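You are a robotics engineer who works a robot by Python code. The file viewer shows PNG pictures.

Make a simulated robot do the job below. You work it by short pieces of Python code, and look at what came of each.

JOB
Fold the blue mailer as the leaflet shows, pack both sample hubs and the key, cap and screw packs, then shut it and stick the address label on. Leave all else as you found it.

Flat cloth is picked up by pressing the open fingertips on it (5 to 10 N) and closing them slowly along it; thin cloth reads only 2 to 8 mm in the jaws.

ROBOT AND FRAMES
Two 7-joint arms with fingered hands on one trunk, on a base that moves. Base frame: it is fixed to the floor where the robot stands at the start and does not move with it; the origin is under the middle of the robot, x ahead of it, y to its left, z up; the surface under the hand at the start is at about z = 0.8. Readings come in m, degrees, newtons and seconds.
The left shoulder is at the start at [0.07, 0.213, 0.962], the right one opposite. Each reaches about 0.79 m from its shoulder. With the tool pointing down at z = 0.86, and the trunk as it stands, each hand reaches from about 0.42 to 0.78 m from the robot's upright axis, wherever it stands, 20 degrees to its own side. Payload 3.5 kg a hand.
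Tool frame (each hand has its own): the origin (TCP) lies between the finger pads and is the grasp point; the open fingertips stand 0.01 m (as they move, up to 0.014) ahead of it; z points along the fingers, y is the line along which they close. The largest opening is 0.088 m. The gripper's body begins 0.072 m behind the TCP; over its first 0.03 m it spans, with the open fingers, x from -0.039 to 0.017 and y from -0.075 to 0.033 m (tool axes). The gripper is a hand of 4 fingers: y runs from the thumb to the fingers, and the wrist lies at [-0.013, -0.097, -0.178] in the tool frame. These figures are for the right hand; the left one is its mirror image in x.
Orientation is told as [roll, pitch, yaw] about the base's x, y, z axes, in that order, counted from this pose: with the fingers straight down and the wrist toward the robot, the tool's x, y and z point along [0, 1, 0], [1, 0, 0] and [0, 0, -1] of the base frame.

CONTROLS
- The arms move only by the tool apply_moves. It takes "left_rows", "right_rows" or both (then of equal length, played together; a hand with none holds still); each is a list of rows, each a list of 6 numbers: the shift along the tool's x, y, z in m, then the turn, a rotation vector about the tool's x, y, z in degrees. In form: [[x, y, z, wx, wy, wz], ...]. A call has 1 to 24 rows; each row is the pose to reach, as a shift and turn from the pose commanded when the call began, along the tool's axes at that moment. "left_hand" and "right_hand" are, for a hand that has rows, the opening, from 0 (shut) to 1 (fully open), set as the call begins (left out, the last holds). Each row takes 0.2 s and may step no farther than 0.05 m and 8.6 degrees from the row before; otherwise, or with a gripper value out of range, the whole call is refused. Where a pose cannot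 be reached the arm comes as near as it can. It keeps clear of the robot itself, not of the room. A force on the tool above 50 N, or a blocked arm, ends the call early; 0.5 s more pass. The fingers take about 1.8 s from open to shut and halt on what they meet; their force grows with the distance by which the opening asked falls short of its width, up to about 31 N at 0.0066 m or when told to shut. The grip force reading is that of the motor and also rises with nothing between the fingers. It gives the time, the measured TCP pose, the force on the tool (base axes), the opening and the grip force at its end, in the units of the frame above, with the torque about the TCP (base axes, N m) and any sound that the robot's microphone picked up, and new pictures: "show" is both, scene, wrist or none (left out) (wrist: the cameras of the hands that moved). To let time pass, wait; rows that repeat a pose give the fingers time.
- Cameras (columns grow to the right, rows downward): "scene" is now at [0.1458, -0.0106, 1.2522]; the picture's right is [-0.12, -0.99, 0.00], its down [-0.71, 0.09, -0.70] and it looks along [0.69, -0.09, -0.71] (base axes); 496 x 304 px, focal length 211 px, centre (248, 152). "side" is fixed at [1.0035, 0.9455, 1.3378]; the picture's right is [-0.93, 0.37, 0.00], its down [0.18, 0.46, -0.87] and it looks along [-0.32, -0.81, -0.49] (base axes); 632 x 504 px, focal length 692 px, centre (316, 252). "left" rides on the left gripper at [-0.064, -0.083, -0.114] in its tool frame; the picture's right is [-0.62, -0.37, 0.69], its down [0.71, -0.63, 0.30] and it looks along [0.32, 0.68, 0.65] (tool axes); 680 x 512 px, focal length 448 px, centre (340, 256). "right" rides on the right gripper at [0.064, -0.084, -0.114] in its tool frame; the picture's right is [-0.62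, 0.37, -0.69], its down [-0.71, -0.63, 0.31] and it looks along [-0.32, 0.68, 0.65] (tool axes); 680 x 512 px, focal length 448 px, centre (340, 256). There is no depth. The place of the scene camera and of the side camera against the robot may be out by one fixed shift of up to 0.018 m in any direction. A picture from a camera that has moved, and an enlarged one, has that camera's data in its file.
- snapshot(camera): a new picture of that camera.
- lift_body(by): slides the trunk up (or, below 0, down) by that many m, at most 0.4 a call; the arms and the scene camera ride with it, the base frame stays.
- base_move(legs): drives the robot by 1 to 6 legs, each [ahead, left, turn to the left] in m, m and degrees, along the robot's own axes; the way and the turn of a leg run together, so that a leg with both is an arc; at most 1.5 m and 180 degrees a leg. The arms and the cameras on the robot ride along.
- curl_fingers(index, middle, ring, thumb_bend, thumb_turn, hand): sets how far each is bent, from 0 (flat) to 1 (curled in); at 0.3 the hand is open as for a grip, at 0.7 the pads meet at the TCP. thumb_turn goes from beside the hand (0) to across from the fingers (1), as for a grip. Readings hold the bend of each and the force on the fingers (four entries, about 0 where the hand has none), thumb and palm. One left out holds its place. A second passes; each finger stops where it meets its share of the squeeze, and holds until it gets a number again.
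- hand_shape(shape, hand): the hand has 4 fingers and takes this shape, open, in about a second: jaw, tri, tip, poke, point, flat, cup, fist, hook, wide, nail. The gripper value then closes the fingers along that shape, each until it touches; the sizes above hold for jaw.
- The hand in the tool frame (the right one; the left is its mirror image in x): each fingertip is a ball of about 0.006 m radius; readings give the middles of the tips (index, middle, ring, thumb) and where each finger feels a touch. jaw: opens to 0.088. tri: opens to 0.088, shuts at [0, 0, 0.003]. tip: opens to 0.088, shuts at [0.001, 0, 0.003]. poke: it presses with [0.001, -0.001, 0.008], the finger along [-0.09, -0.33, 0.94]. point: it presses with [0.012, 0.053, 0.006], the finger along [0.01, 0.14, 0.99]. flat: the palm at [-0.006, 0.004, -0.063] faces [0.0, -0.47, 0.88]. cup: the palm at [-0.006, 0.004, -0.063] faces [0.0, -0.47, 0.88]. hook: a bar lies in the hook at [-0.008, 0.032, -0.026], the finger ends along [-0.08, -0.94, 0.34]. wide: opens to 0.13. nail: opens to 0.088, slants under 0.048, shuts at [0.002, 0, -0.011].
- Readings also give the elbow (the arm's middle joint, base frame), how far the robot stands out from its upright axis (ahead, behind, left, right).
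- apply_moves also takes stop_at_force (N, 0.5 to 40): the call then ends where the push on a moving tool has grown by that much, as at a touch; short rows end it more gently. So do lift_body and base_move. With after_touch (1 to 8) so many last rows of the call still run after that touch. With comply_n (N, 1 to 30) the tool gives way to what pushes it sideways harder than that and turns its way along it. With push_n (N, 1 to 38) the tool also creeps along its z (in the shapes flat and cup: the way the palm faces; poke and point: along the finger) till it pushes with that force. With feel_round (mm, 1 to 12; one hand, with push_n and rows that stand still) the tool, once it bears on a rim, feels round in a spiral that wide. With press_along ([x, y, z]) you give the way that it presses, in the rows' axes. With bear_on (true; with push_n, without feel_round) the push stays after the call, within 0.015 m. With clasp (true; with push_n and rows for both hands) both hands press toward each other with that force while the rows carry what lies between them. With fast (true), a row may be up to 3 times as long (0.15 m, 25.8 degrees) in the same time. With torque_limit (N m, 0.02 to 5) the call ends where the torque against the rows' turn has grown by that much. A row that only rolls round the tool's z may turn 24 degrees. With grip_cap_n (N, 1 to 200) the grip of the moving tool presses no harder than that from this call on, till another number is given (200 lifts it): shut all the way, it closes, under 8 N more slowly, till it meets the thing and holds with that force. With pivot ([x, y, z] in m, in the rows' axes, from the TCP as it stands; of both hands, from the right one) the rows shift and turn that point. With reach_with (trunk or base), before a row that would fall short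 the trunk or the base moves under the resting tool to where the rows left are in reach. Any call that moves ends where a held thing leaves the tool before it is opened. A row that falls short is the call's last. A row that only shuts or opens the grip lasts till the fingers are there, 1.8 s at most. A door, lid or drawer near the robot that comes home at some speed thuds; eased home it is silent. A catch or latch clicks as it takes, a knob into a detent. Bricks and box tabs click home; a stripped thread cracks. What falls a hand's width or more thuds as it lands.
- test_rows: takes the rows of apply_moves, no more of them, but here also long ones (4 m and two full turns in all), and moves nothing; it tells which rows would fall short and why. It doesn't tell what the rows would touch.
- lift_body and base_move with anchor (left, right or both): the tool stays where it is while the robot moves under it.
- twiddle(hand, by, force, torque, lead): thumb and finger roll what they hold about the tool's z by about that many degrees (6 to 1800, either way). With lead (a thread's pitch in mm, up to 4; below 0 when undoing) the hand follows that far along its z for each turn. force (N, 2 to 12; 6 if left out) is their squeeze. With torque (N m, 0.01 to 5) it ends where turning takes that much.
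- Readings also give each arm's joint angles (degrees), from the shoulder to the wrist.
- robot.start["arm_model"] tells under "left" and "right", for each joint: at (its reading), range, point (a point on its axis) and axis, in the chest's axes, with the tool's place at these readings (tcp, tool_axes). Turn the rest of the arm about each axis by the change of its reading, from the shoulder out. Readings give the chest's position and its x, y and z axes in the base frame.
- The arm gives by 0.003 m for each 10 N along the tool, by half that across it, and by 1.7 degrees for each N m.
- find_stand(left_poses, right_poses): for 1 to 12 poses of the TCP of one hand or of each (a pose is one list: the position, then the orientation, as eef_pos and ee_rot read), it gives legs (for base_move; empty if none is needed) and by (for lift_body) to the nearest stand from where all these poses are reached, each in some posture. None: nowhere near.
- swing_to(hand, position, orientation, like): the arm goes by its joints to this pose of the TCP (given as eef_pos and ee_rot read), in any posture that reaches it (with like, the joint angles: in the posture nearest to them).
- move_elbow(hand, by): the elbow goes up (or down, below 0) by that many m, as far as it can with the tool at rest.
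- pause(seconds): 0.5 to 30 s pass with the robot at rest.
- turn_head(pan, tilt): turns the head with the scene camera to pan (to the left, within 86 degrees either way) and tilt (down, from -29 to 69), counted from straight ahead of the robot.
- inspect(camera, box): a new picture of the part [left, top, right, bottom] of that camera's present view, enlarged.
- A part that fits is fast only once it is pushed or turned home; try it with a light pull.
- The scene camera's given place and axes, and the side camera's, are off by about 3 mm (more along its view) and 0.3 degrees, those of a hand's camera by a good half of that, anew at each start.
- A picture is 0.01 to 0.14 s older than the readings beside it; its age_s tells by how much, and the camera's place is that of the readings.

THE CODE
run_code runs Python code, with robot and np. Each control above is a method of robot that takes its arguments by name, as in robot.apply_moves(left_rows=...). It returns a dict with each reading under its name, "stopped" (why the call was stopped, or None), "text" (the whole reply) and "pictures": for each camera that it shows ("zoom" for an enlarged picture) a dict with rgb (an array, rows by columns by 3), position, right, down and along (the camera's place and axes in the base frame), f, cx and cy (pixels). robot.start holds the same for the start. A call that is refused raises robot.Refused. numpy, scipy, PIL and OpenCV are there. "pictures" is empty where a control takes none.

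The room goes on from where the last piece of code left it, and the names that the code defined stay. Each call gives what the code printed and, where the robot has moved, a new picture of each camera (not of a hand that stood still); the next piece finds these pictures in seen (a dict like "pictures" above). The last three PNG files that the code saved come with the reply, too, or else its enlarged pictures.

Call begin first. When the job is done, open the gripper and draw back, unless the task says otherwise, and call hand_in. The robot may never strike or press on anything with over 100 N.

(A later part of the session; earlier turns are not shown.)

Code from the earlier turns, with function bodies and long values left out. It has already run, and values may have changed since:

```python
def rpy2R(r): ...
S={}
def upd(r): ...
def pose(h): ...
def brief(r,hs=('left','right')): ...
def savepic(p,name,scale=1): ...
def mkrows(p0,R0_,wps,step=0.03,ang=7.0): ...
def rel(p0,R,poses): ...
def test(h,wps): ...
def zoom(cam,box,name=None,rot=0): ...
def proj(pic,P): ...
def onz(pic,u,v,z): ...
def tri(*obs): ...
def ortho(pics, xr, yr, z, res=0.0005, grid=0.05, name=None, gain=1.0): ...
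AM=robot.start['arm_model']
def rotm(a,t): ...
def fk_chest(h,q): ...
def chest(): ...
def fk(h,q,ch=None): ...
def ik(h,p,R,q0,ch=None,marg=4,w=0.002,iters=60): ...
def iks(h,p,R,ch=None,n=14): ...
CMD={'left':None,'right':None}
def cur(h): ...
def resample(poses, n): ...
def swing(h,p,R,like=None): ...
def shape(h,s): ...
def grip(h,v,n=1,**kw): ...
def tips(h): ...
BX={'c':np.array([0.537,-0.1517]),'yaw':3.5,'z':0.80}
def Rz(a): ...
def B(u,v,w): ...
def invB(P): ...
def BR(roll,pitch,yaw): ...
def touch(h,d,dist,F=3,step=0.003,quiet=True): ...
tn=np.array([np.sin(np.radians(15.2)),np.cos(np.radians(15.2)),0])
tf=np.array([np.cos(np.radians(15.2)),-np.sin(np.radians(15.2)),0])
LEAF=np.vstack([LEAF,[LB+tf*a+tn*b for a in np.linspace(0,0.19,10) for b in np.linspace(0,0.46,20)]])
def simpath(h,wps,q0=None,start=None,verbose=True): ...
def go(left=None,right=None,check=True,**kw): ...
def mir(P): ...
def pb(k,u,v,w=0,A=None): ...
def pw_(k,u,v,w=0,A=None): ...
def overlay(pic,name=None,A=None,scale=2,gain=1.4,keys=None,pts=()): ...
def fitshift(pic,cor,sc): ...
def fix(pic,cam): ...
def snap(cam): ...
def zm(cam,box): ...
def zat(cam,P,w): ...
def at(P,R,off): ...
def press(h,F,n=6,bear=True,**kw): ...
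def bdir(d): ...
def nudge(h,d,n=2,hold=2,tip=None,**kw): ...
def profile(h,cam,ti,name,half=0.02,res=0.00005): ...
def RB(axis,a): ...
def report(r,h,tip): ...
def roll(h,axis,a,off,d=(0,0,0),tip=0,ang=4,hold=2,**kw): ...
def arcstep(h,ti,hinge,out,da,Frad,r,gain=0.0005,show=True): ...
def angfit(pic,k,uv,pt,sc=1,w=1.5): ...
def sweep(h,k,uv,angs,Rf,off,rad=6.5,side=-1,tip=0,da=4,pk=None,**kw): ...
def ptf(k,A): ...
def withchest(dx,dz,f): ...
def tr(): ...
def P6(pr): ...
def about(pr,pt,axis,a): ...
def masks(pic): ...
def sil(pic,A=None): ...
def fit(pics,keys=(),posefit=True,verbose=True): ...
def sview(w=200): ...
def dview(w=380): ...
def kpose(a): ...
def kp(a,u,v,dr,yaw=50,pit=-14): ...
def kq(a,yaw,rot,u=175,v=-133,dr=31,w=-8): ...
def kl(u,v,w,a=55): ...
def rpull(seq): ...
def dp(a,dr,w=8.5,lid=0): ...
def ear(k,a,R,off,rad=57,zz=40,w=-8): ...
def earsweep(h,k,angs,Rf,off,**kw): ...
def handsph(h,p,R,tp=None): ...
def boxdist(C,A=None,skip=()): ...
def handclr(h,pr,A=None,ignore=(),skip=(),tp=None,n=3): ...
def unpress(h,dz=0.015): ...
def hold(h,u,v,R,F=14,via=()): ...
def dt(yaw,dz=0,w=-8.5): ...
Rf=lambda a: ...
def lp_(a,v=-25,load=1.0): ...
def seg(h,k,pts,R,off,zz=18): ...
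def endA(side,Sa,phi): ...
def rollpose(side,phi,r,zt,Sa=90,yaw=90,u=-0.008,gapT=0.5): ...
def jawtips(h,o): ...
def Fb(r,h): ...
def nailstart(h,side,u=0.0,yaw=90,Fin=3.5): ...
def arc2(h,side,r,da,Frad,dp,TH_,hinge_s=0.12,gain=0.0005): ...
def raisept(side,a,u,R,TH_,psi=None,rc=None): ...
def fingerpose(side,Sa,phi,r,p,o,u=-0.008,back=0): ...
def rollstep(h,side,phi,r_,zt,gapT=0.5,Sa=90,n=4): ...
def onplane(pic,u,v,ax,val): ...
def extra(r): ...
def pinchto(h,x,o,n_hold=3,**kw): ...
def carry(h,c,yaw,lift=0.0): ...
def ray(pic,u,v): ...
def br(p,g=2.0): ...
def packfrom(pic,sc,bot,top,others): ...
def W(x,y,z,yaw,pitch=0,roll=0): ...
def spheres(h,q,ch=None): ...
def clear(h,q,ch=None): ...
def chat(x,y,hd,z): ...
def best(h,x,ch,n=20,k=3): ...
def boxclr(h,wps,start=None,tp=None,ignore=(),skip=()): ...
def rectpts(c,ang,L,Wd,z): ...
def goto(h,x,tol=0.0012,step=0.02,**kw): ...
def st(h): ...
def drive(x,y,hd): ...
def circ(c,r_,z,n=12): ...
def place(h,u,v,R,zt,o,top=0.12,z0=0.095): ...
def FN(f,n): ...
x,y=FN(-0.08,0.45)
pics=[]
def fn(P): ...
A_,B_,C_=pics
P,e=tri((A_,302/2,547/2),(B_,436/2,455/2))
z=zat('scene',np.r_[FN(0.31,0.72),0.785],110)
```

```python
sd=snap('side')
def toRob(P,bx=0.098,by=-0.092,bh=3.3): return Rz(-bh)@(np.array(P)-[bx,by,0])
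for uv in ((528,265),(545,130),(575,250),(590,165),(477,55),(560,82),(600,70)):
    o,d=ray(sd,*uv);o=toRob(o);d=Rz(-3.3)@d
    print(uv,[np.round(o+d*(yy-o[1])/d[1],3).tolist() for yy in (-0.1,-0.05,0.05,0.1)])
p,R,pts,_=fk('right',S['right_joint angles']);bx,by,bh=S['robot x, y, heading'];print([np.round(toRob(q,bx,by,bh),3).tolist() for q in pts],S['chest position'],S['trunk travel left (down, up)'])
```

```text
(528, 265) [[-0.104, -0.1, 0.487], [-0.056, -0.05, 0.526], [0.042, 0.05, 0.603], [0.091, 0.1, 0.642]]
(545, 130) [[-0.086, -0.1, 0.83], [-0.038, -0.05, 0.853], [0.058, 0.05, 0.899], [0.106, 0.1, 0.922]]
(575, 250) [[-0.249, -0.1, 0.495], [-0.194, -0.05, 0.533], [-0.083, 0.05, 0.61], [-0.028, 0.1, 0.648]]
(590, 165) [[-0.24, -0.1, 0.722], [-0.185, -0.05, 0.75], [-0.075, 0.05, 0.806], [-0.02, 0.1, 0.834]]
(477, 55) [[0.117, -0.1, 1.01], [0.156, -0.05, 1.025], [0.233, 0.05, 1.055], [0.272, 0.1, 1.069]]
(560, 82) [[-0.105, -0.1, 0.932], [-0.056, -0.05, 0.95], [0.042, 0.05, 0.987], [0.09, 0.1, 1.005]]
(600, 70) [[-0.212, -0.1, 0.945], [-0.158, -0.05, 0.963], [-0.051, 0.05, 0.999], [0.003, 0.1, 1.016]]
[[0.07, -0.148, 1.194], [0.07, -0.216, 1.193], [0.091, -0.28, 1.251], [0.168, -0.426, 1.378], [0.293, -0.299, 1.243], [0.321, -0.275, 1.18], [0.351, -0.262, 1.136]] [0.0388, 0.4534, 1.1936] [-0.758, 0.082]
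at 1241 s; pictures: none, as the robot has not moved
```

```python
for nm,uv,z in (('gus1 back',(335,313),0.803),('gus2 back',(370,452),0.803),('foot corner',(319,283),0.803),('disp bottom FL',(143,381),0.8),('disp bottom FR',(237,376),0.8)):
    print(nm,fn(onz(sd,*uv,z)))
zD=zat('side',np.array([0.88,0.27,0.85]),170);savepic(br(zD,1.6),'a.png',1.5)
Lf=np.array([fn(p_) for p_ in LEAF]);print(Lf.min(0),Lf.max(0),len(np.unique(Lf[:,1])))
print(Lf[np.abs(Lf[:,1]-Lf[:,1].min())<0.002])
```

```text
gus1 back [0.607 0.418 0.803]
gus2 back [0.604 0.673 0.803]
foot corner [0.619 0.339 0.803]
disp bottom FL [0.85  0.529 0.8  ]
disp bottom FR [0.74  0.532 0.8  ]
[0.43  0.333 0.8  ] [0.62  0.794 1.066] 67
[[0.43  0.334 0.8  ]
 [0.438 0.334 0.814]
 [0.446 0.334 0.828]
 [0.454 0.334 0.842]
 [0.462 0.334 0.856]
 [0.47  0.334 0.87 ]
 [0.478 0.334 0.884]
 [0.486 0.334 0.898]
 [0.494 0.334 0.912]
 [0.502 0.334 0.926]
 [0.51  0.334 0.94 ]
 [0.518 0.334 0.954]
 [0.526 0.334 0.968]
 [0.534 0.334 0.982]
 [0.542 0.334 0.996]
 [0.549 0.334 1.01 ]
 [0.557 0.334 1.024]
 [0.565 0.333 1.038]
 [0.573 0.333 1.052]
 [0.581 0.333 1.066]
 [0.43  0.334 0.8  ]
 [0.451 0.334 0.8  ]
 [0.472 0.334 0.8  ]
 [0.493 0.334 0.8  ]
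 [0.515 0.334 0.8  ]
 [0.536 0.334 0.8  ]
 [0.557 0.334 0.8  ]
 [0.578 0.334 0.8  ]
 [0.599 0.334 0.8  ]
 [0.62  0.334 0.8  ]]
at 1241 s; pictures: a.png
```

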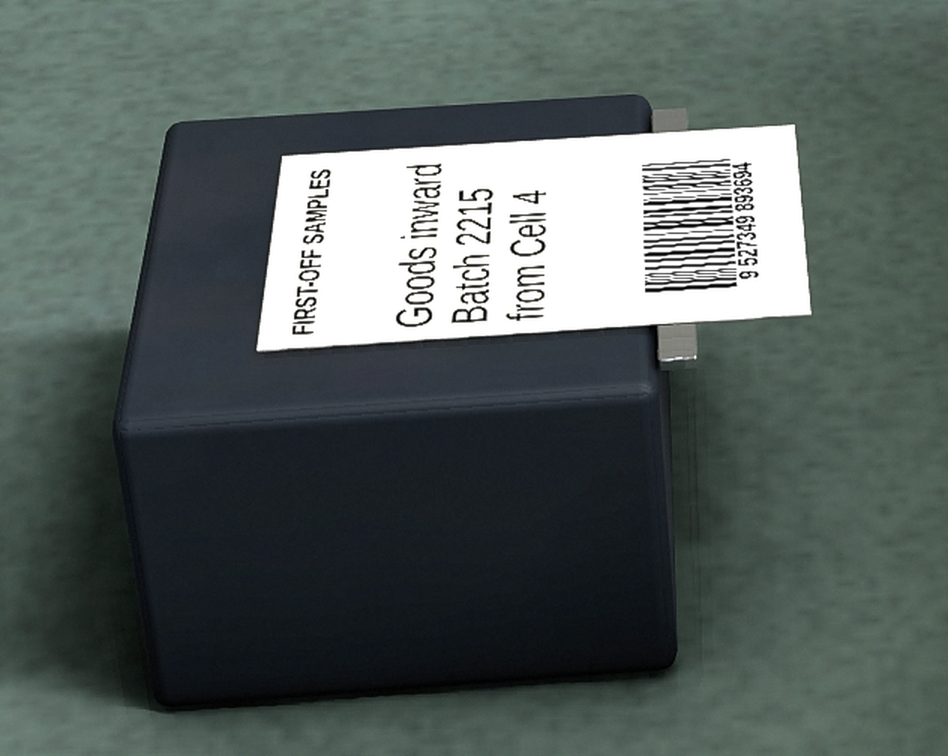

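```python
def height(pic,sc,bot,top):
    Pb=onz(pic,bot[0]/sc,bot[1]/sc,0.8);o,d=ray(pic,top[0]/sc,top[1]/sc);t=((Pb-o)[:2]@d[:2])/(d[:2]@d[:2]);return (o+t*d)[2]
print(height(zD,1.5,(155,710),(115,428)),height(zD,1.5,(678,668),(662,392)))
HD=0.873
for nm,uv in (('lab back L',(257,351)),('lab back R',(282,156)),('lab front R',(795,124)),('lab front L',(811,314)),('bar',(697,359)),('bar',(686,108)),('disp',(166,122)),('disp',(651,94)),('disp',(115,425)),('disp',(662,392))):
    print(nm,fn(onz(zD,uv[0]/1.5,uv[1]/1.5,HD)))
def FNZ(f,n,z): return np.r_[FN(f,n),z]
OB=[LEAF]
for n_ in (0.418,0.673): OB.append(np.array([FNZ(0.607+(0.535-0.607)*t,n_,0.8+0.18*t) for t in np.linspace(0,1,14)]))
OB.append(np.array([FNZ(f,n_,1.066) for f in (0.581,) for n_ in np.linspace(0.334,0.794,47)]))
LEAF0=LEAF;LEAF=np.vstack(OB)
DISP=np.array([FNZ(f,n_,z) for f in np.linspace(0.74,0.85,8) for n_ in np.linspace(0.42,0.53,8) for z in (0.873,)]+[FNZ(f,n_,z) for f in np.linspace(0.74,0.85,8) for n_ in (0.42,0.53) for z in (0.81,0.83,0.85)]+[FNZ(f,n_,z) for f in (0.74,0.85) for n_ in np.linspace(0.42,0.53,8) for z in (0.81,0.83,0.85)]+[FNZ(f,n_,0.873) for f in (0.705,0.72) for n_ in np.linspace(0.437,0.507,6)])
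def obsclr(h,x,tp=None,pts=None):
    sp=handsph(h,x[0],x[1],tp);C=np.array([s[0] for s in sp]);r_=np.array([s[1] for s in sp]);o={}
    for nm,P in (('leaf',LEAF),('disp',DISP if pts is None else pts)):
        d=np.linalg.norm(C[:,None]-P[None],axis=2).min(1)-r_;i=int(d.argmin());o[nm]=(round(float(d[i])*1000),sp[i][2])
    return o
TY=-15.2
cG=np.array([0.805,0.412]);cW=np.array([0.9497,0.3916])
for f_,n_ in ((0.24,0.42),(0.28,0.42),(0.26,0.34),(0.26,0.48)):
    ch=chat(*FN(f_,n_),TY,1.26);print('base',f_,n_)
    for nm,x in (('hub-90',W(*cG,0.82,TY-90)),('hub-115',W(*cG,0.82,TY-115)),('hub-135',W(*cG,0.82,TY-135)),('white',W(*cW,0.813,-5.4)),('white-95',W(*cW,0.813,-95.5))):
        o=best('left',x,ch,n=14,k=2)
        print('  ',nm,[(round(m),round(float(cl['leaf']),3),np.round(q).astype(int).tolist()) for s_,m,cl,q in o],obsclr('left',x,tp=jawtips('left',0.7)))
```

```text
0.8728141369560345 0.8720089219671336
lab back L [0.822 0.509 0.873]
lab back R [0.822 0.432 0.873]
lab front R [0.707 0.431 0.873]
lab front L [0.707 0.508 0.873]
bar [0.731 0.522 0.873]
bar [0.732 0.421 0.873]
disp [0.85  0.414 0.873]
disp [0.74  0.414 0.873]
disp [0.848 0.532 0.873]
disp [0.738 0.533 0.873]
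base 0.24 0.42
   hub-90 [(17, 0.026, [91, -1, -30, 81, -67, -2, -79]), (6, 0.026, [86, -7, -43, 78, -78, 7, -73])] {'leaf': (31, 'cam'), 'disp': (55, 'f2')}
   hub-115 [(14, 0.05, [88, 0, -29, 67, -70, -21, -88]), (17, 0.05, [89, 2, -26, 68, -67, -23, -90])] {'leaf': (29, 't0'), 'disp': (58, 'f2')}
   hub-135 [(33, 0.05, [93, 10, -1, 69, -35, -49, -122]), (20, 0.05, [92, 22, 27, 73, 11, -51, -152])] {'leaf': (22, 't0'), 'disp': (64, 'f2')}
   white [(41, 0.052, [90, 18, 33, 79, 26, 26, -13]), (47, 0.047, [86, 24, 44, 78, 29, 30, -23])] {'leaf': (117, 'wrist'), 'disp': (45, 'cam')}
   white-95 [(37, 0.035, [74, 25, 57, 39, 20, -45, -124]), (38, 0.035, [78, 22, 33, 40, -12, -46, -96])] {'leaf': (147, 'cam'), 'disp': (52, 'f0')}
base 0.28 0.42
   hub-90 [(7, 0.026, [87, -8, -41, 90, -77, 8, -83]), (6, 0.026, [87, -8, -42, 90, -78, 9, -83])] {'leaf': (31, 'cam'), 'disp': (55, 'f2')}
   hub-115 [(30, 0.05, [96, 7, -15, 86, -51, -24, -107]), (31, 0.05, [93, 36, 31, 90, 10, -33, -141])] {'leaf': (29, 't0'), 'disp': (58, 'f2')}
   hub-135 [(21, 0.05, [95, 24, 23, 84, 8, -44, -151]), (24, 0.05, [93, 1, -19, 78, -54, -35, -114])] {'leaf': (22, 't0'), 'disp': (64, 'f2')}
   white [(25, 0.072, [98, 2, 8, 90, 15, 28, 12]), (17, 0.07, [99, -6, -2, 91, 10, 27, 21])] {'leaf': (117, 'wrist'), 'disp': (45, 'cam')}
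   white-95 [(54, 0.069, [83, 31, 37, 61, -2, -35, -107]), (16, 0.068, [79, 8, -30, 39, -68, -9, -46])] {'leaf': (147, 'cam'), 'disp': (52, 'f0')}
base 0.26 0.34
   hub-90 [(45, 0.012, [98, 29, -6, 86, -39, -24, -105]), (28, 0.005, [79, 58, 59, 87, 28, -27, -144])] {'leaf': (31, 'cam'), 'disp': (55, 'f2')}
   hub-115 [(19, 0.05, [89, 14, -24, 69, -65, -31, -100]), (26, 0.048, [91, 16, -19, 71, -58, -34, -105])] {'leaf': (29, 't0'), 'disp': (58, 'f2')}
   hub-135 [(15, 0.05, [94, 28, 16, 74, 5, -54, -157]), (23, 0.05, [95, 26, 9, 74, -7, -54, -149])] {'leaf': (22, 't0'), 'disp': (64, 'f2')}
   white [(33, 0.062, [98, 10, 0, 84, 2, 24, 2]), (12, 0.062, [93, -11, -28, 84, -12, 25, 29])] {'leaf': (117, 'wrist'), 'disp': (45, 'cam')}
   white-95 [(16, 0.029, [69, 24, 69, 18, 44, -55, -154]), (16, 0.029, [69, 24, 69, 18, 44, -56, -154])] {'leaf': (147, 'cam'), 'disp': (52, 'f0')}
base 0.26 0.48
   hub-90 [(39, 0.026, [98, 16, 7, 95, -27, -10, -99]), (5, 0.026, [88, -18, -41, 87, -75, 13, -72])] {'leaf': (31, 'cam'), 'disp': (55, 'f2')}
   hub-115 [(38, 0.05, [96, 15, 13, 86, -19, -31, -117]), (41, 0.05, [92, 26, 31, 87, 5, -32, -131])] {'leaf': (29, 't0'), 'disp': (58, 'f2')}
   hub-135 [(29, 0.05, [95, 6, 6, 78, -25, -42, -123]), (32, 0.05, [94, 15, 23, 79, 1, -44, -140])] {'leaf': (22, 't0'), 'disp': (64, 'f2')}
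   white [(35, 0.064, [90, 12, 37, 81, 34, 31, -5]), (19, 0.062, [96, -4, 14, 83, 24, 23, 16])] {'leaf': (117, 'wrist'), 'disp': (45, 'cam')}
   white-95 [(33, 0.067, [84, 10, 3, 48, -40, -27, -67]), (32, 0.066, [83, 9, 0, 47, -43, -26, -64])] {'leaf': (147, 'cam'), 'disp': (52, 'f0')}
at 1241 s; pictures: none, as the robot has not moved
```

```python
x,y=FN(-0.18,0.46);drive(x,y,TY)
r=upd(robot.lift_body(by=0.065));CMD['left']=CMD['right']=None;print(S['chest position'],S['trunk travel left (down, up)'])
def simq(h,q,wps,ch,start):
    rg=np.array(AM[h]['range']);me=0;mm=999;wo={};q=np.array(q,float)
    for a,A in mkrows(*start,wps,0.025,8):
        q,e,an=ik(h,a,A,q,ch,marg=1);me=max(me,e+an*0.002);mm=min(mm,np.min(np.minimum(q-rg[:,0],rg[:,1]-q)))
        for k,v in clear(h,q,ch).items(): wo[k]=min(wo.get(k,9),v)
    return round(me,4),round(mm),{k:round(float(v),3) for k,v in wo.items()},np.round(q)
chT=chat(*FN(0.26,0.46),TY,S['chest position'][2])
top=(FNZ(0.69,0.61,1.13),rpy2R([0,0,TY-115]))
down=[(FNZ(0.69,0.61,0.9),top[1]),W(*cG,0.86,TY-115),W(*cG,0.82,TY-115)]
for m,q,e in iks('left',*top,chT,n=20)[:10]:
    print(round(m),np.round(q),np.round(fn(e),2),simq('left',q,down,chT,top))
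qp=np.array([20,8,0,135,0,0,0.]);pp,Rp,pts,_=fk('right',qp);print([fn(p_).tolist() for p_ in pts],fn(pp))
```

```text
[-0.0528, 0.4888, -15.1] [-0.051, 0.4883, 1.1941] [] None
[-0.0493, 0.4884, 1.2583] [-0.822, 0.018]
40 [ 130.   41.   52.  101.   43.  -55. -127.] [0.52 0.85 1.4 ] (np.float64(0.0), 31, {'rwall': 1.16, 'bwall': 0.234, 'leaf': 0.049, 'table': 0.065}, array([  88.,   33.,   43.,   86.,   20.,  -31., -141.]))
24 [146.  22.  10. 103. -19. -58. -98.] [0.51 0.78 1.47] (np.float64(0.0), 27, {'rwall': 1.16, 'bwall': 0.234, 'leaf': 0.05, 'table': 0.065}, array([  97.,   16.,    9.,   86.,  -22.,  -31., -116.]))
15 [ 114.   45.   79.   97.   69.  -48. -138.] [0.54 0.86 1.35] (np.float64(0.0), 17, {'rwall': 1.16, 'bwall': 0.227, 'leaf': 0.037, 'table': 0.065}, array([  77.,   39.,   66.,   84.,   42.,  -27., -154.]))
5 [ -44.  142. -139.  102.   30.  -57. -121.] [0.52 0.84 1.42] (np.float64(0.1344), 1, {'rwall': 1.152, 'bwall': 0.234, 'leaf': 0.0, 'table': 0.17}, array([ -65.,  146., -146.,  114.,   23.,  -17., -127.]))
4 [ -62.  136. -108.   98.   63.  -50. -136.] [0.54 0.86 1.36] (np.float64(0.1344), 1, {'rwall': 1.152, 'bwall': 0.234, 'leaf': 0.0, 'table': 0.17}, array([ -65.,  146., -146.,  114.,   23.,  -17., -127.]))
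4 [ 106.   44.   92.   94.   80.  -44. -142.] [0.55 0.86 1.32] (np.float64(0.0), 6, {'rwall': 1.16, 'bwall': 0.221, 'leaf': 0.028, 'table': 0.065}, array([  70.,   40.,   78.,   82.,   51.,  -23., -160.]))
4 [138.  -5. -25.  94. -80. -44. -71.] [0.55 0.66 1.46] (np.float64(0.0), 6, {'rwall': 1.16, 'bwall': 0.226, 'leaf': 0.05, 'table': 0.065}, array([ 93.,  -4., -22.,  79., -61., -18., -94.]))
4 [ -62.  136. -108.   98.   63.  -50. -136.] [0.54 0.86 1.36] (np.float64(0.1344), 1, {'rwall': 1.152, 'bwall': 0.234, 'leaf': 0.0, 'table': 0.17}, array([ -65.,  146., -146.,  114.,   23.,  -17., -127.]))
4 [ 106.   44.   92.   94.   80.  -44. -142.] [0.55 0.86 1.32] (np.float64(0.0), 6, {'rwall': 1.16, 'bwall': 0.221, 'leaf': 0.028, 'table': 0.065}, array([  70.,   40.,   78.,   82.,   51.,  -23., -160.]))
[[-0.108, 0.312, 1.258], [-0.108, 0.245, 1.258], [-0.078, 0.233, 1.176], [-0.035, 0.204, 0.974], [-0.247, 0.223, 1.04], [-0.313, 0.23, 1.07], [-0.363, 0.235, 1.093]] [-0.481  0.264  1.179]
at 1244 s; pictures: scene, right, left, side
```

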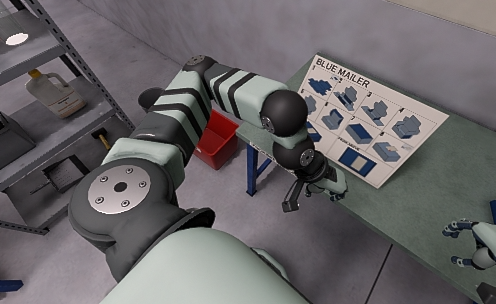

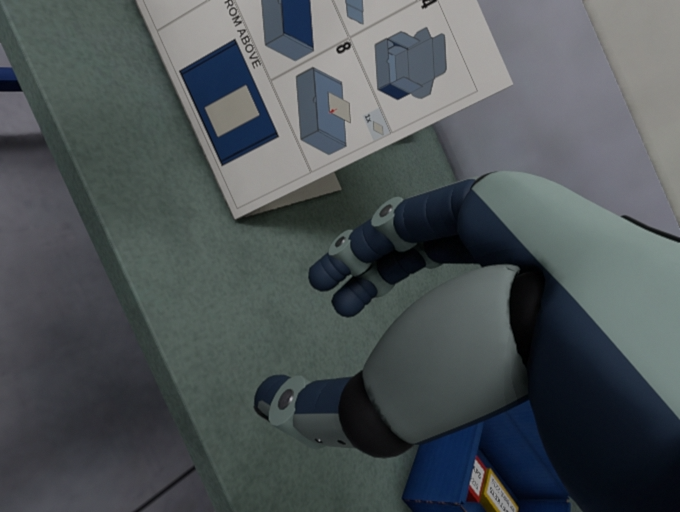

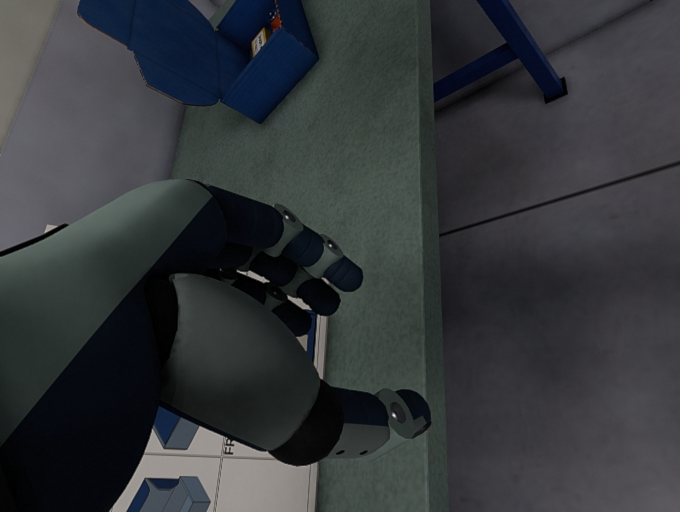

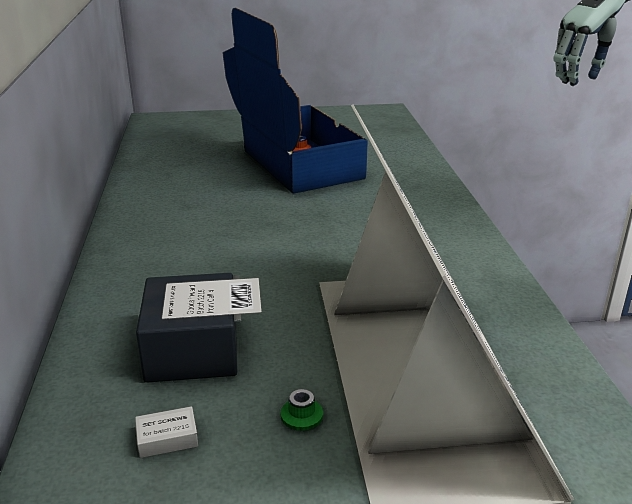

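```python
def RP(a,l,z,yaw,pitch=0,roll=0):
    bx,by,bh=S['robot x, y, heading'];return (np.array([bx,by,0])+Rz(bh)@np.array([a,l,z]),rpy2R([roll,pitch,yaw+bh]))
xr=RP(0.40,-0.2,1.17,60)
print([(round(m),np.round(q).tolist(),fn(e).tolist()) for m,q,e in iks('right',*xr,n=14)[:4]])
xl=RP(0.43,0.15,1.135,-115)
ql,e,_=ik('left',*xl,[138,32,32,102,15,-57,-113]);print(np.round(ql),e)
swing('left',*xl,like=ql)
qr,e,_=ik('right',*xr,[155,35,10,110,10,-30,-60]);print(np.round(qr),e)
swing('right',*xr,like=qr)
st('left');st('right');print(S['stands out'],S['chest position'])
shape('left','tri');grip('left',0.58,n=3)
```

```text
[(8, [162.0, -3.0, -33.0, 124.0, -58.0, -28.0, -58.0], [0.009, 0.245, 1.531]), (6, [164.0, 57.0, 30.0, 125.0, 35.0, -31.0, -78.0], [-0.036, 0.004, 1.415]), (5, [165.0, 2.0, -27.0, 125.0, -50.0, -29.0, -60.0], [-0.005, 0.222, 1.535]), (5, [98.0, 67.0, 117.0, 122.0, 79.0, -23.0, -86.0], [0.031, -0.015, 1.29])]
[ 141.   34.   31.  103.   16.  -59. -114.] 6.261602439986199e-06
t 1247.5 stopped: None
  left [0.4012, 0.5211, 1.1358] [0.1, -0.1, -129.9] F [0.7, 0.5, -0.2] gap 0.0425 ff [0.0, 0.1, 0.0, 0.0, 0.1, 0.0] q [141.5, 32.9, 30.2, 102.8, 14.1, -60.1, -114.9]
   stops so far: 1
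[166.  56.  26. 126.  32. -31. -78.] 4.0476175416919824e-05
t 1249.7 stopped: None
  right [0.2821, 0.192, 1.1702] [0.2, 0.1, 44.7] F [0.6, 0.0, 0.6] gap 0.0347 ff [0.0, 0.1, 0.0, 0.0, 0.0, 0.0] q [165.6, 57.9, 28.7, 126.7, 35.9, -29.0, -75.5]
   stops so far: 1
l [0.401 0.521 1.136] [0.1, -0.1, -129.9] q [ 142.   33.   30.  103.   14.  -60. -115.] {'rwall': 1.16, 'bwall': 0.674, 'leaf': 0.319, 'table': 0.408} gap 0.0425
r [0.282 0.192 1.17 ] [0.2, 0.1, 44.7] q [166.  58.  29. 127.  36. -29. -76.] {'rwall': 0.541, 'bwall': 0.74, 'leaf': 0.368, 'table': 1.0} gap 0.0347
[0.527, 0.265, 0.437, 0.534] [-0.0491, 0.4893, 1.2583]
at 1252 s; pictures: scene, right, left, side
```

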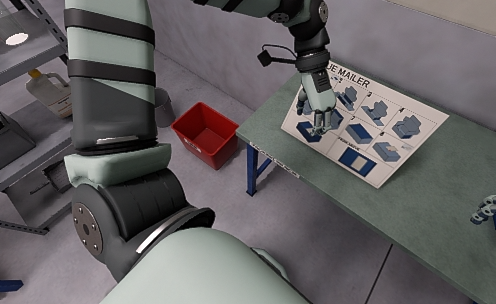

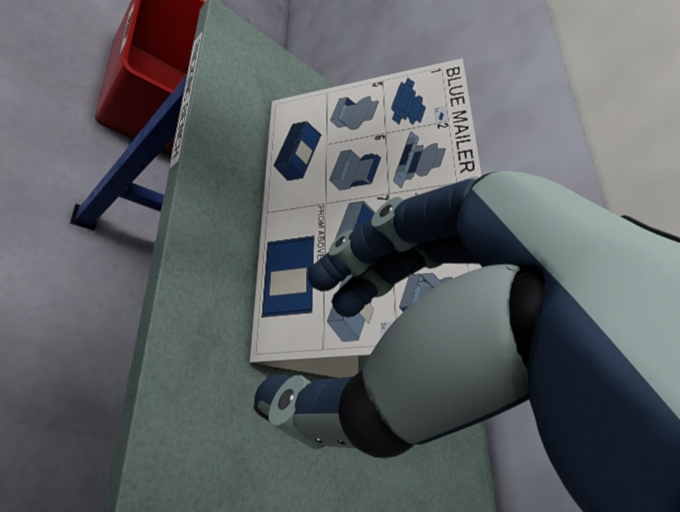

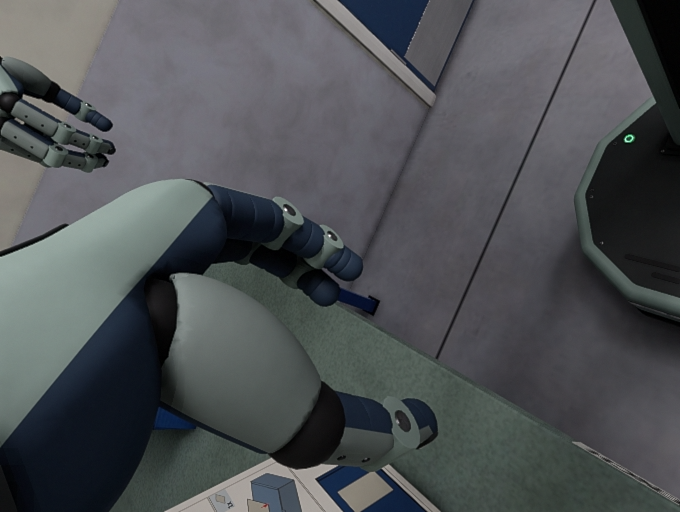

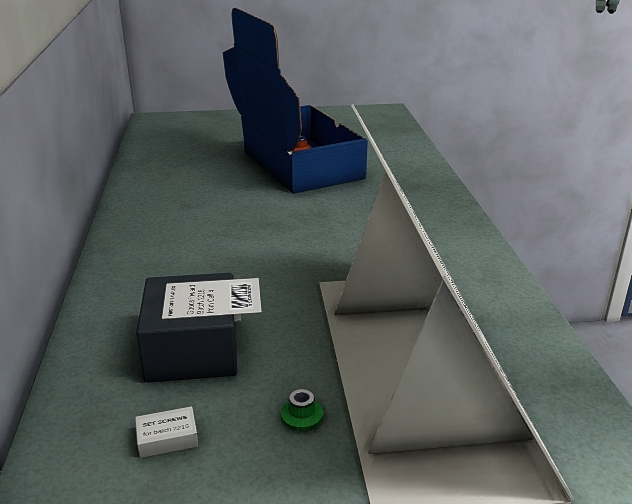

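```python
x,y=FN(0.16,0.46);drive(x,y,TY);st('left');st('right')
r=upd(robot.turn_head(pan=0,tilt=69))
l=snap('left');savepic(br(l,1.5),'a.png',1.2)
```

```text
[0.2773, 0.4032, -15.5] [0.2791, 0.4006, 1.2595] [] None
l [0.728 0.432 1.135] [0.2, -0.1, -130.0] q [ 142.   33.   30.  103.   14.  -60. -115.] {'rwall': 1.159, 'bwall': 0.335, 'leaf': 0.082, 'table': 0.383} gap 0.0512
r [0.608 0.102 1.171] [0.0, -0.1, 44.5] q [166.  58.  29. 127.  36. -29. -76.] {'rwall': 0.54, 'bwall': 0.401, 'leaf': 0.138, 'table': 0.417} gap 0.0347
at 1256 s; pictures: scene, right, left, side, a.png
```

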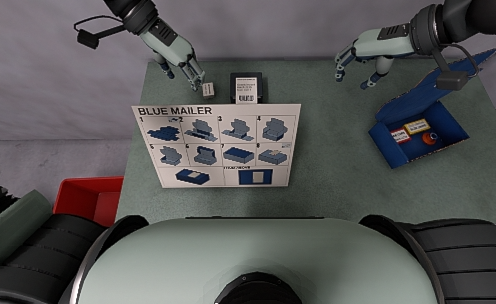

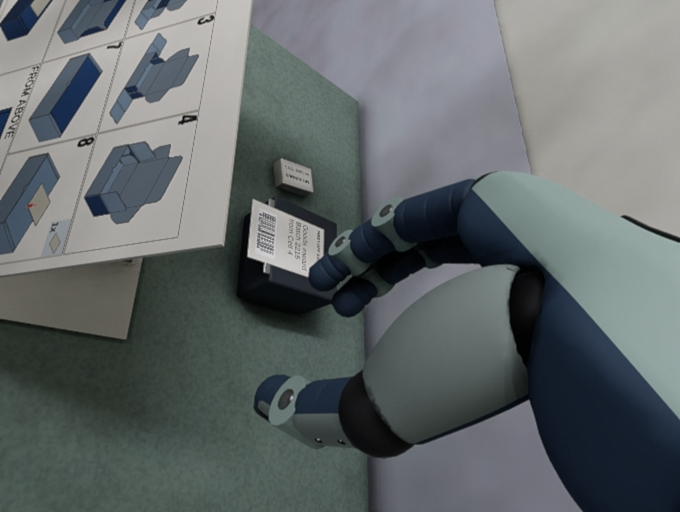

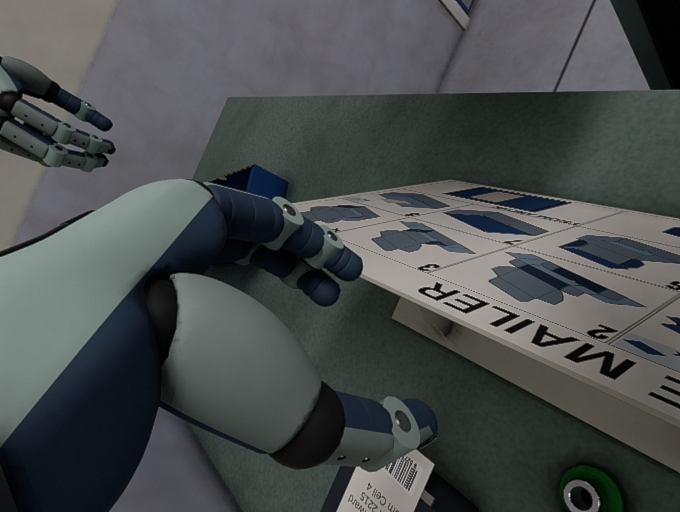

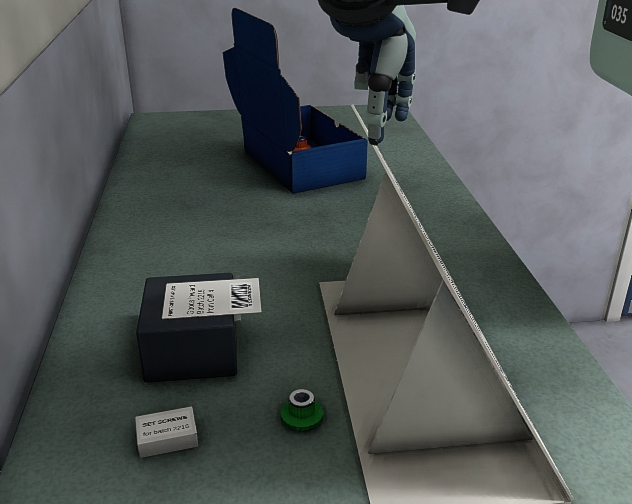

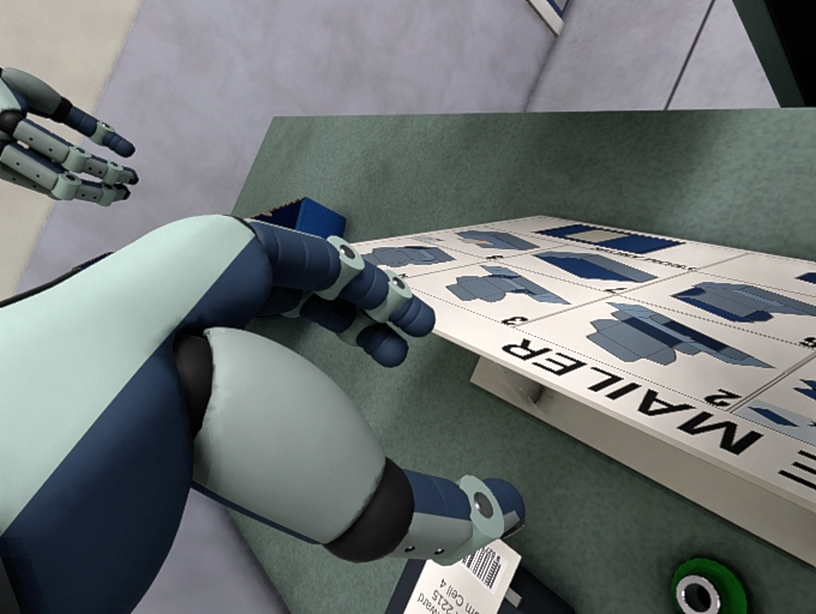

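```python
x,y=FN(0.26,0.46);drive(x,y,TY);st('left');st('right')
Rh=rpy2R([0,0,TY-115])
simpath('left',[(FNZ(0.69,0.61,1.1),Rh),(FNZ(0.69,0.61,0.92),Rh),W(*cG,0.865,TY-115),W(*cG,0.82,TY-115)])
for z in (1.06,0.99,0.92):
    r=go(left=[(FNZ(0.69,0.61,z),Rh)],quiet=True,meas=True,step=0.02);st('left')
    if r['stopped'] or clear('left',S['left_joint angles'])['leaf']<0.035: break
```

```text
[0.3692, 0.3782, -15.2] [0.376, 0.3742, 1.2598] [] None
l [0.826 0.407 1.135] [0.0, -0.1, -130.0] q [ 142.   33.   30.  103.   14.  -60. -115.] {'rwall': 1.159, 'bwall': 0.234, 'leaf': 0.127, 'table': 0.382} gap 0.0512
r [0.704 0.076 1.17 ] [0.2, 0.1, 44.7] q [166.  58.  29. 127.  36. -29. -75.] {'rwall': 0.541, 'bwall': 0.3, 'leaf': 0.153, 'table': 0.408} gap 0.0347
left sim err 0.000 jointmargin 30 {'rwall': 1.16, 'bwall': 0.234, 'leaf': 0.05, 'table': 0.065} [  94.   26.   26.   87.   -0.  -33. -130.]
l [0.825 0.408 1.06 ] [0.0, -0.1, -130.0] q [ 133.   32.   27.  104.   10.  -52. -119.] {'rwall': 1.161, 'bwall': 0.235, 'leaf': 0.089, 'table': 0.308} gap 0.0512
l [0.827 0.406 0.988] [0.1, 0.0, -130.5] q [ 122.   29.   25.  100.    6.  -45. -123.] {'rwall': 1.16, 'bwall': 0.233, 'leaf': 0.073, 'table': 0.235} gap 0.0512
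l [0.827 0.408 0.92 ] [0.0, 0.0, -130.5] q [ 111.   28.   25.   95.    5.  -41. -127.] {'rwall': 1.161, 'bwall': 0.233, 'leaf': 0.064, 'table': 0.168} gap 0.0512
at 1263 s; pictures: scene, right, left, side
```

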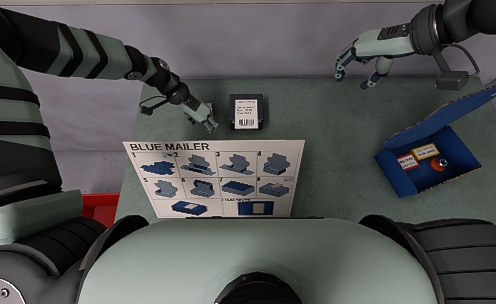

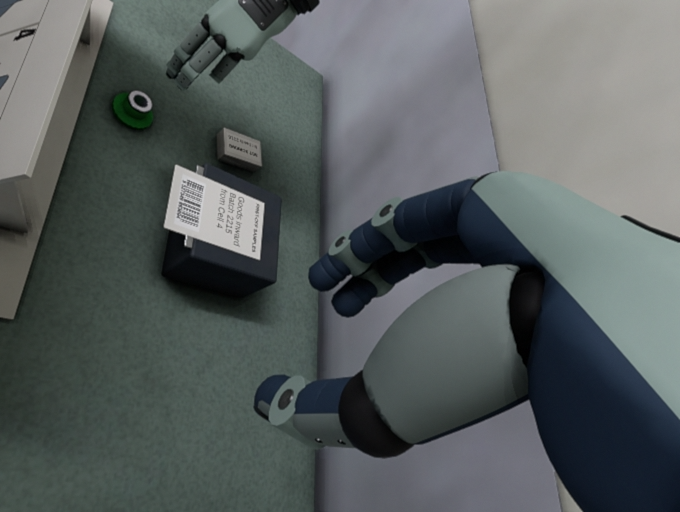

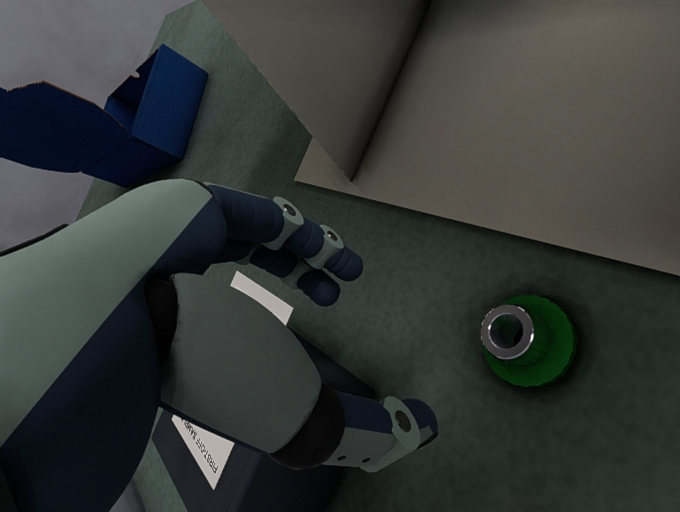

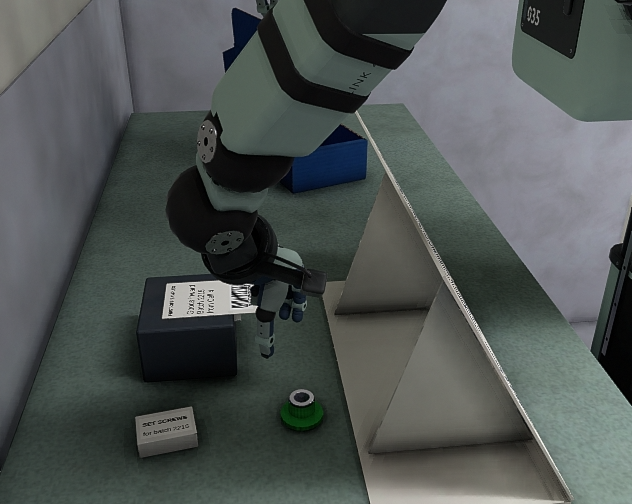

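```python
l=snap('left');print(onz(l,508,331,0.829),onz(l,529,341,0.805),cG)
r=goto('left',W(*cG,0.865,TY-115));st('left')
l=snap('left');overlay(l,'a.png',scale=1.2,gain=1.8,keys=[],pts=circ(cG,0.0235,0.806)+circ(cG,0.013,0.829))
```

```text
[0.804  0.4123 0.829 ] [0.8044 0.4123 0.805 ] [0.805 0.412]
l [0.804 0.412 0.865] [0.0, -0.1, -130.0] q [ 103.   26.   24.   94.    1.  -34. -129.] {'rwall': 1.159, 'bwall': 0.255, 'leaf': 0.068, 'table': 0.112} gap 0.0512
at 1264 s; pictures: scene, left, side, a.png
```

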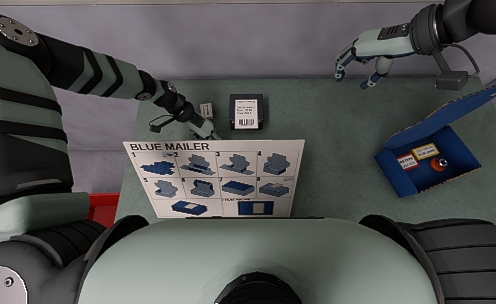

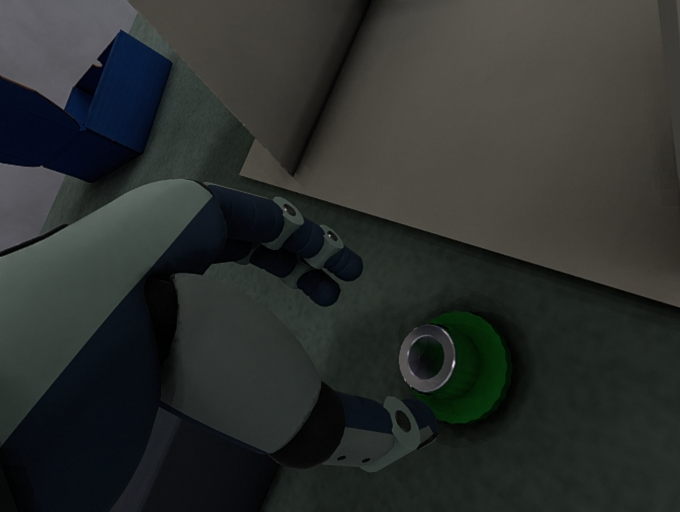

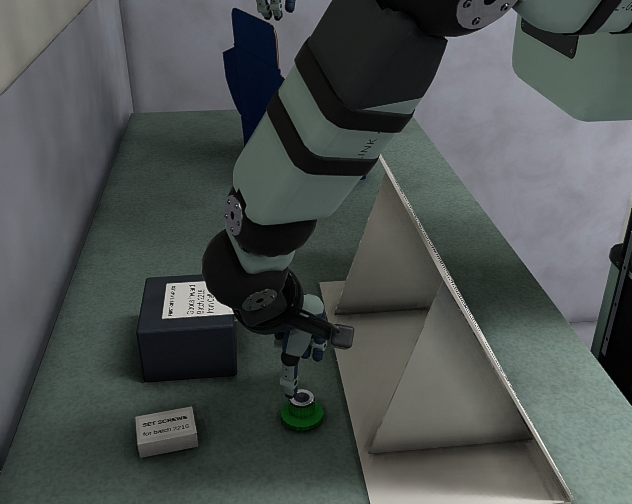

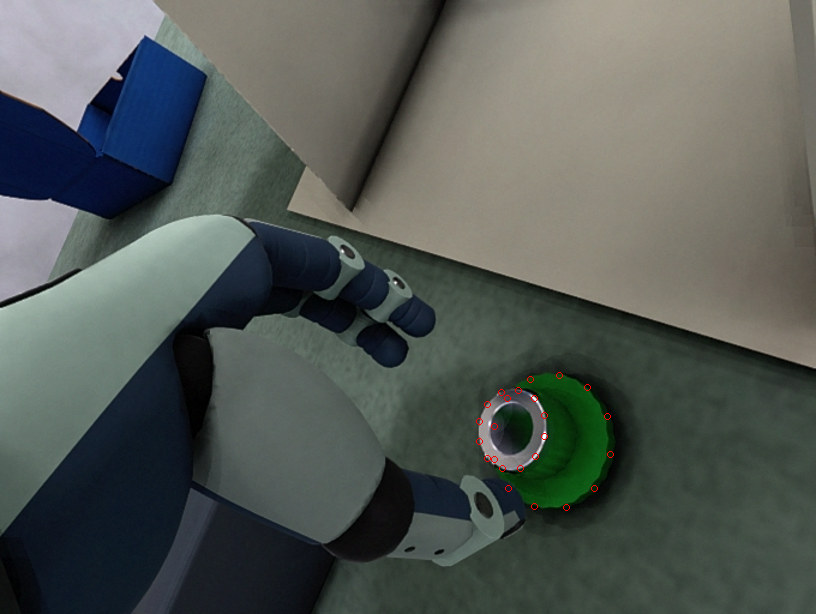

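```python
cG=np.array([0.8046,0.4122])
r=goto('left',W(*cG,0.845,TY-115))
r=go(left=[W(*cG,0.8205,TY-115)],quiet=True,step=0.008,hold=1,stop_at_force=4);print(r['stopped'])
r=grip('left',0.0,n=6,grip_cap_n=14);print(S['left_finger_gap'],pose('left')[0],S['left_finger forces']);zg=pose('left')[0][2]-0.8
r=go(left=[W(*cG,0.86,TY-115)],quiet=True,step=0.01,hold=2,meas=True);st('left');print(S['left_finger forces'])
savepic(snap('left'),'a.png')
if S['left_finger forces'][4]>5:
    for z in (0.92,1.03,1.145):
        r=go(left=[(FNZ(0.69,0.61,z),Rh)],quiet=True,meas=True,step=0.02);st('left')
        if r['stopped'] or clear('left',S['left_joint angles'])['leaf']<0.035: break
```

```text
None
0.0194 [0.8062 0.414  0.8185] [5.9, 5.8, 0.1, 0.0, 11.9, 0.1]
l [0.802 0.41  0.862] [0.0, 0.2, -129.9] q [ 103.   27.   25.   94.    2.  -34. -130.] {'rwall': 1.158, 'bwall': 0.258, 'leaf': 0.068, 'table': 0.109} gap 0.019
[5.8, 5.7, 0.1, 0.1, 12.0, 0.0]
l [0.827 0.407 0.918] [0.0, 0.2, -130.0] q [ 111.   27.   25.   95.    4.  -40. -126.] {'rwall': 1.161, 'bwall': 0.233, 'leaf': 0.064, 'table': 0.166} gap 0.0188
l [0.826 0.41  1.03 ] [0.2, -0.3, -130.4] q [ 128.   31.   26.  103.    9.  -49. -122.] {'rwall': 1.164, 'bwall': 0.235, 'leaf': 0.086, 'table': 0.277} gap 0.0188
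l [0.825 0.405 1.147] [0.0, 0.1, -130.5] q [ 143.   32.   29.  102.   12.  -62. -113.] {'rwall': 1.158, 'bwall': 0.234, 'leaf': 0.134, 'table': 0.392} gap 0.0188
at 1276 s; pictures: scene, left, side, a.png
```

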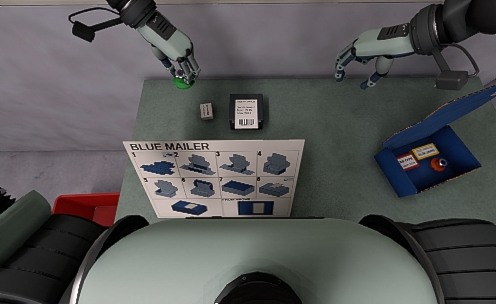

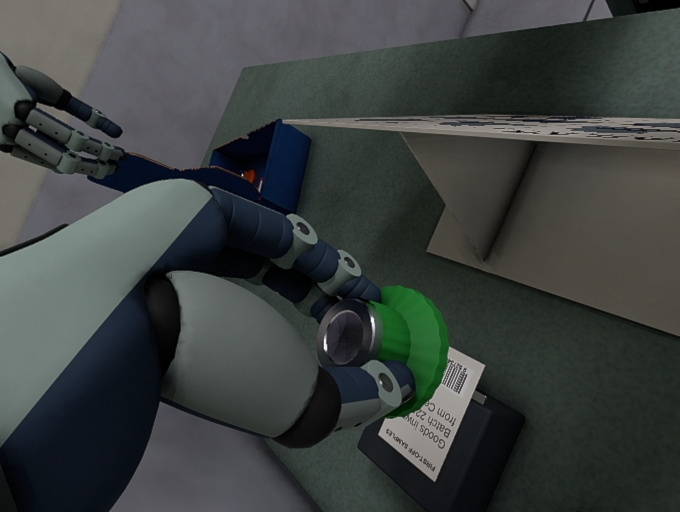

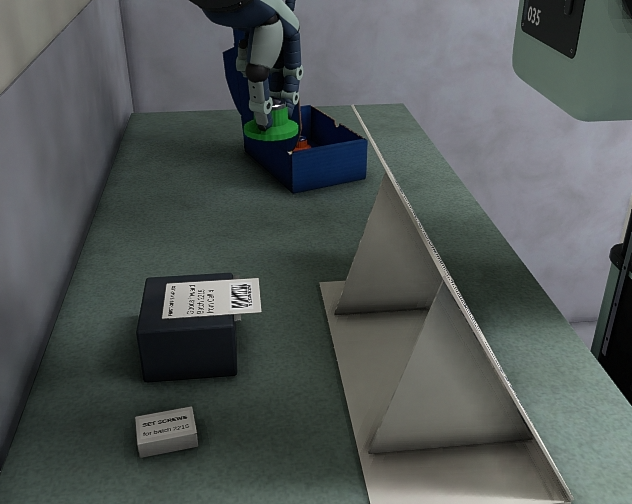

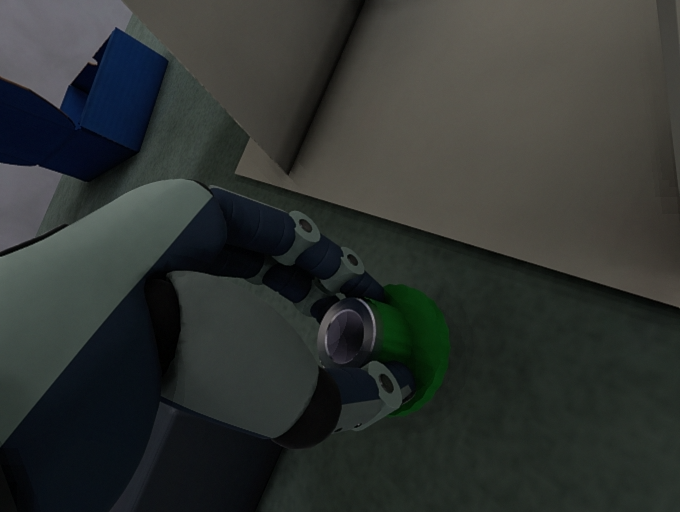

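```python
x,y=FN(0.15,0.02);drive(x,y,TY);st('left');st('right')
r=upd(robot.turn_head(pan=-5,tilt=62))
a=zat('scene',B(0.03,0,0.08),190);b=dview(400);fit([a,b],['K','lid'],posefit=True)
z=zat('scene',B(0.0,0,0.02),130)
items=circ(B(-0.031,-0.063,0),0.0235,0.809)+rectpts(B(0.024,-0.05,0),BX['yaw']+90,0.084,0.04,0.820)+rectpts(B(0.016,0.048,0),BX['yaw']+90,0.079,0.05,0.823)+circ(B(-0.031,-0.008,0),0.0235,0.809)
overlay(z,'a.png',scale=1.8,gain=1.8,keys=['base'],pts=items)
for yw in (-60,-75,-90):
    R=BR(0,0,yw);w=[(B(-0.04,0.2,0.2),R),(B(-0.031,-0.008,0.125),R),(B(-0.031,-0.008,0.022),R)]
    print(yw,handclr('left',w[-1],skip=('base',),n=3),handclr('left',w[-2],n=2));simpath('left',w)
```

```text
[0.149, -0.0257, -15.6] [0.15, -0.0293, 1.2587] [] None
l [0.603 0.001 1.147] [0.0, 0.4, -130.7] q [ 143.   32.   29.  102.   12.  -62. -114.] {'rwall': 0.709, 'bwall': 0.343, 'leaf': 0.188, 'table': 0.393} gap 0.0186
r [ 0.481 -0.33   1.169] [0.3, -0.2, 44.2] q [165.  58.  29. 127.  36. -29. -75.] {'rwall': 0.092, 'bwall': 0.412, 'leaf': 0.523, 'table': 0.415} gap 0.0347
fit c [ 0.5516 -0.2708] yaw 5.04 {'K': 88.0, 'lid': -1.7} cost 295
-60 [(13, 'table', 't1'), (19, 'F', 'th'), (63, 'IL', 'ring')] [(52, 'F', 't3'), (76, 'lid', 'f2')]
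left sim err 0.001 jointmargin 1 {'rwall': 0.43, 'bwall': 0.356, 'leaf': 0.177, 'table': 0.067} [ 91. -22.  38.  80.  24.  26. -23.]
-75 [(13, 'table', 't1'), (27, 'F', 'th'), (61, 'IL', 'ring')] [(55, 'F', 't3'), (78, 'lid', 'f2')]
left sim err 0.000 jointmargin 3 {'rwall': 0.427, 'bwall': 0.358, 'leaf': 0.176, 'table': 0.067} [ 90. -16.  38.  80.  13.  21. -44.]
-90 [(13, 'table', 't1'), (33, 'F', 'f0'), (57, 'PL', 'cam')] [(54, 'F', 't0'), (79, 'T', 'wrist')]
left sim err 0.000 jointmargin 7 {'rwall': 0.424, 'bwall': 0.359, 'leaf': 0.176, 'table': 0.067} [ 87. -12.  40.  77.   8.  10. -64.]
at 1280 s; pictures: scene, right, left, side, a.png
```

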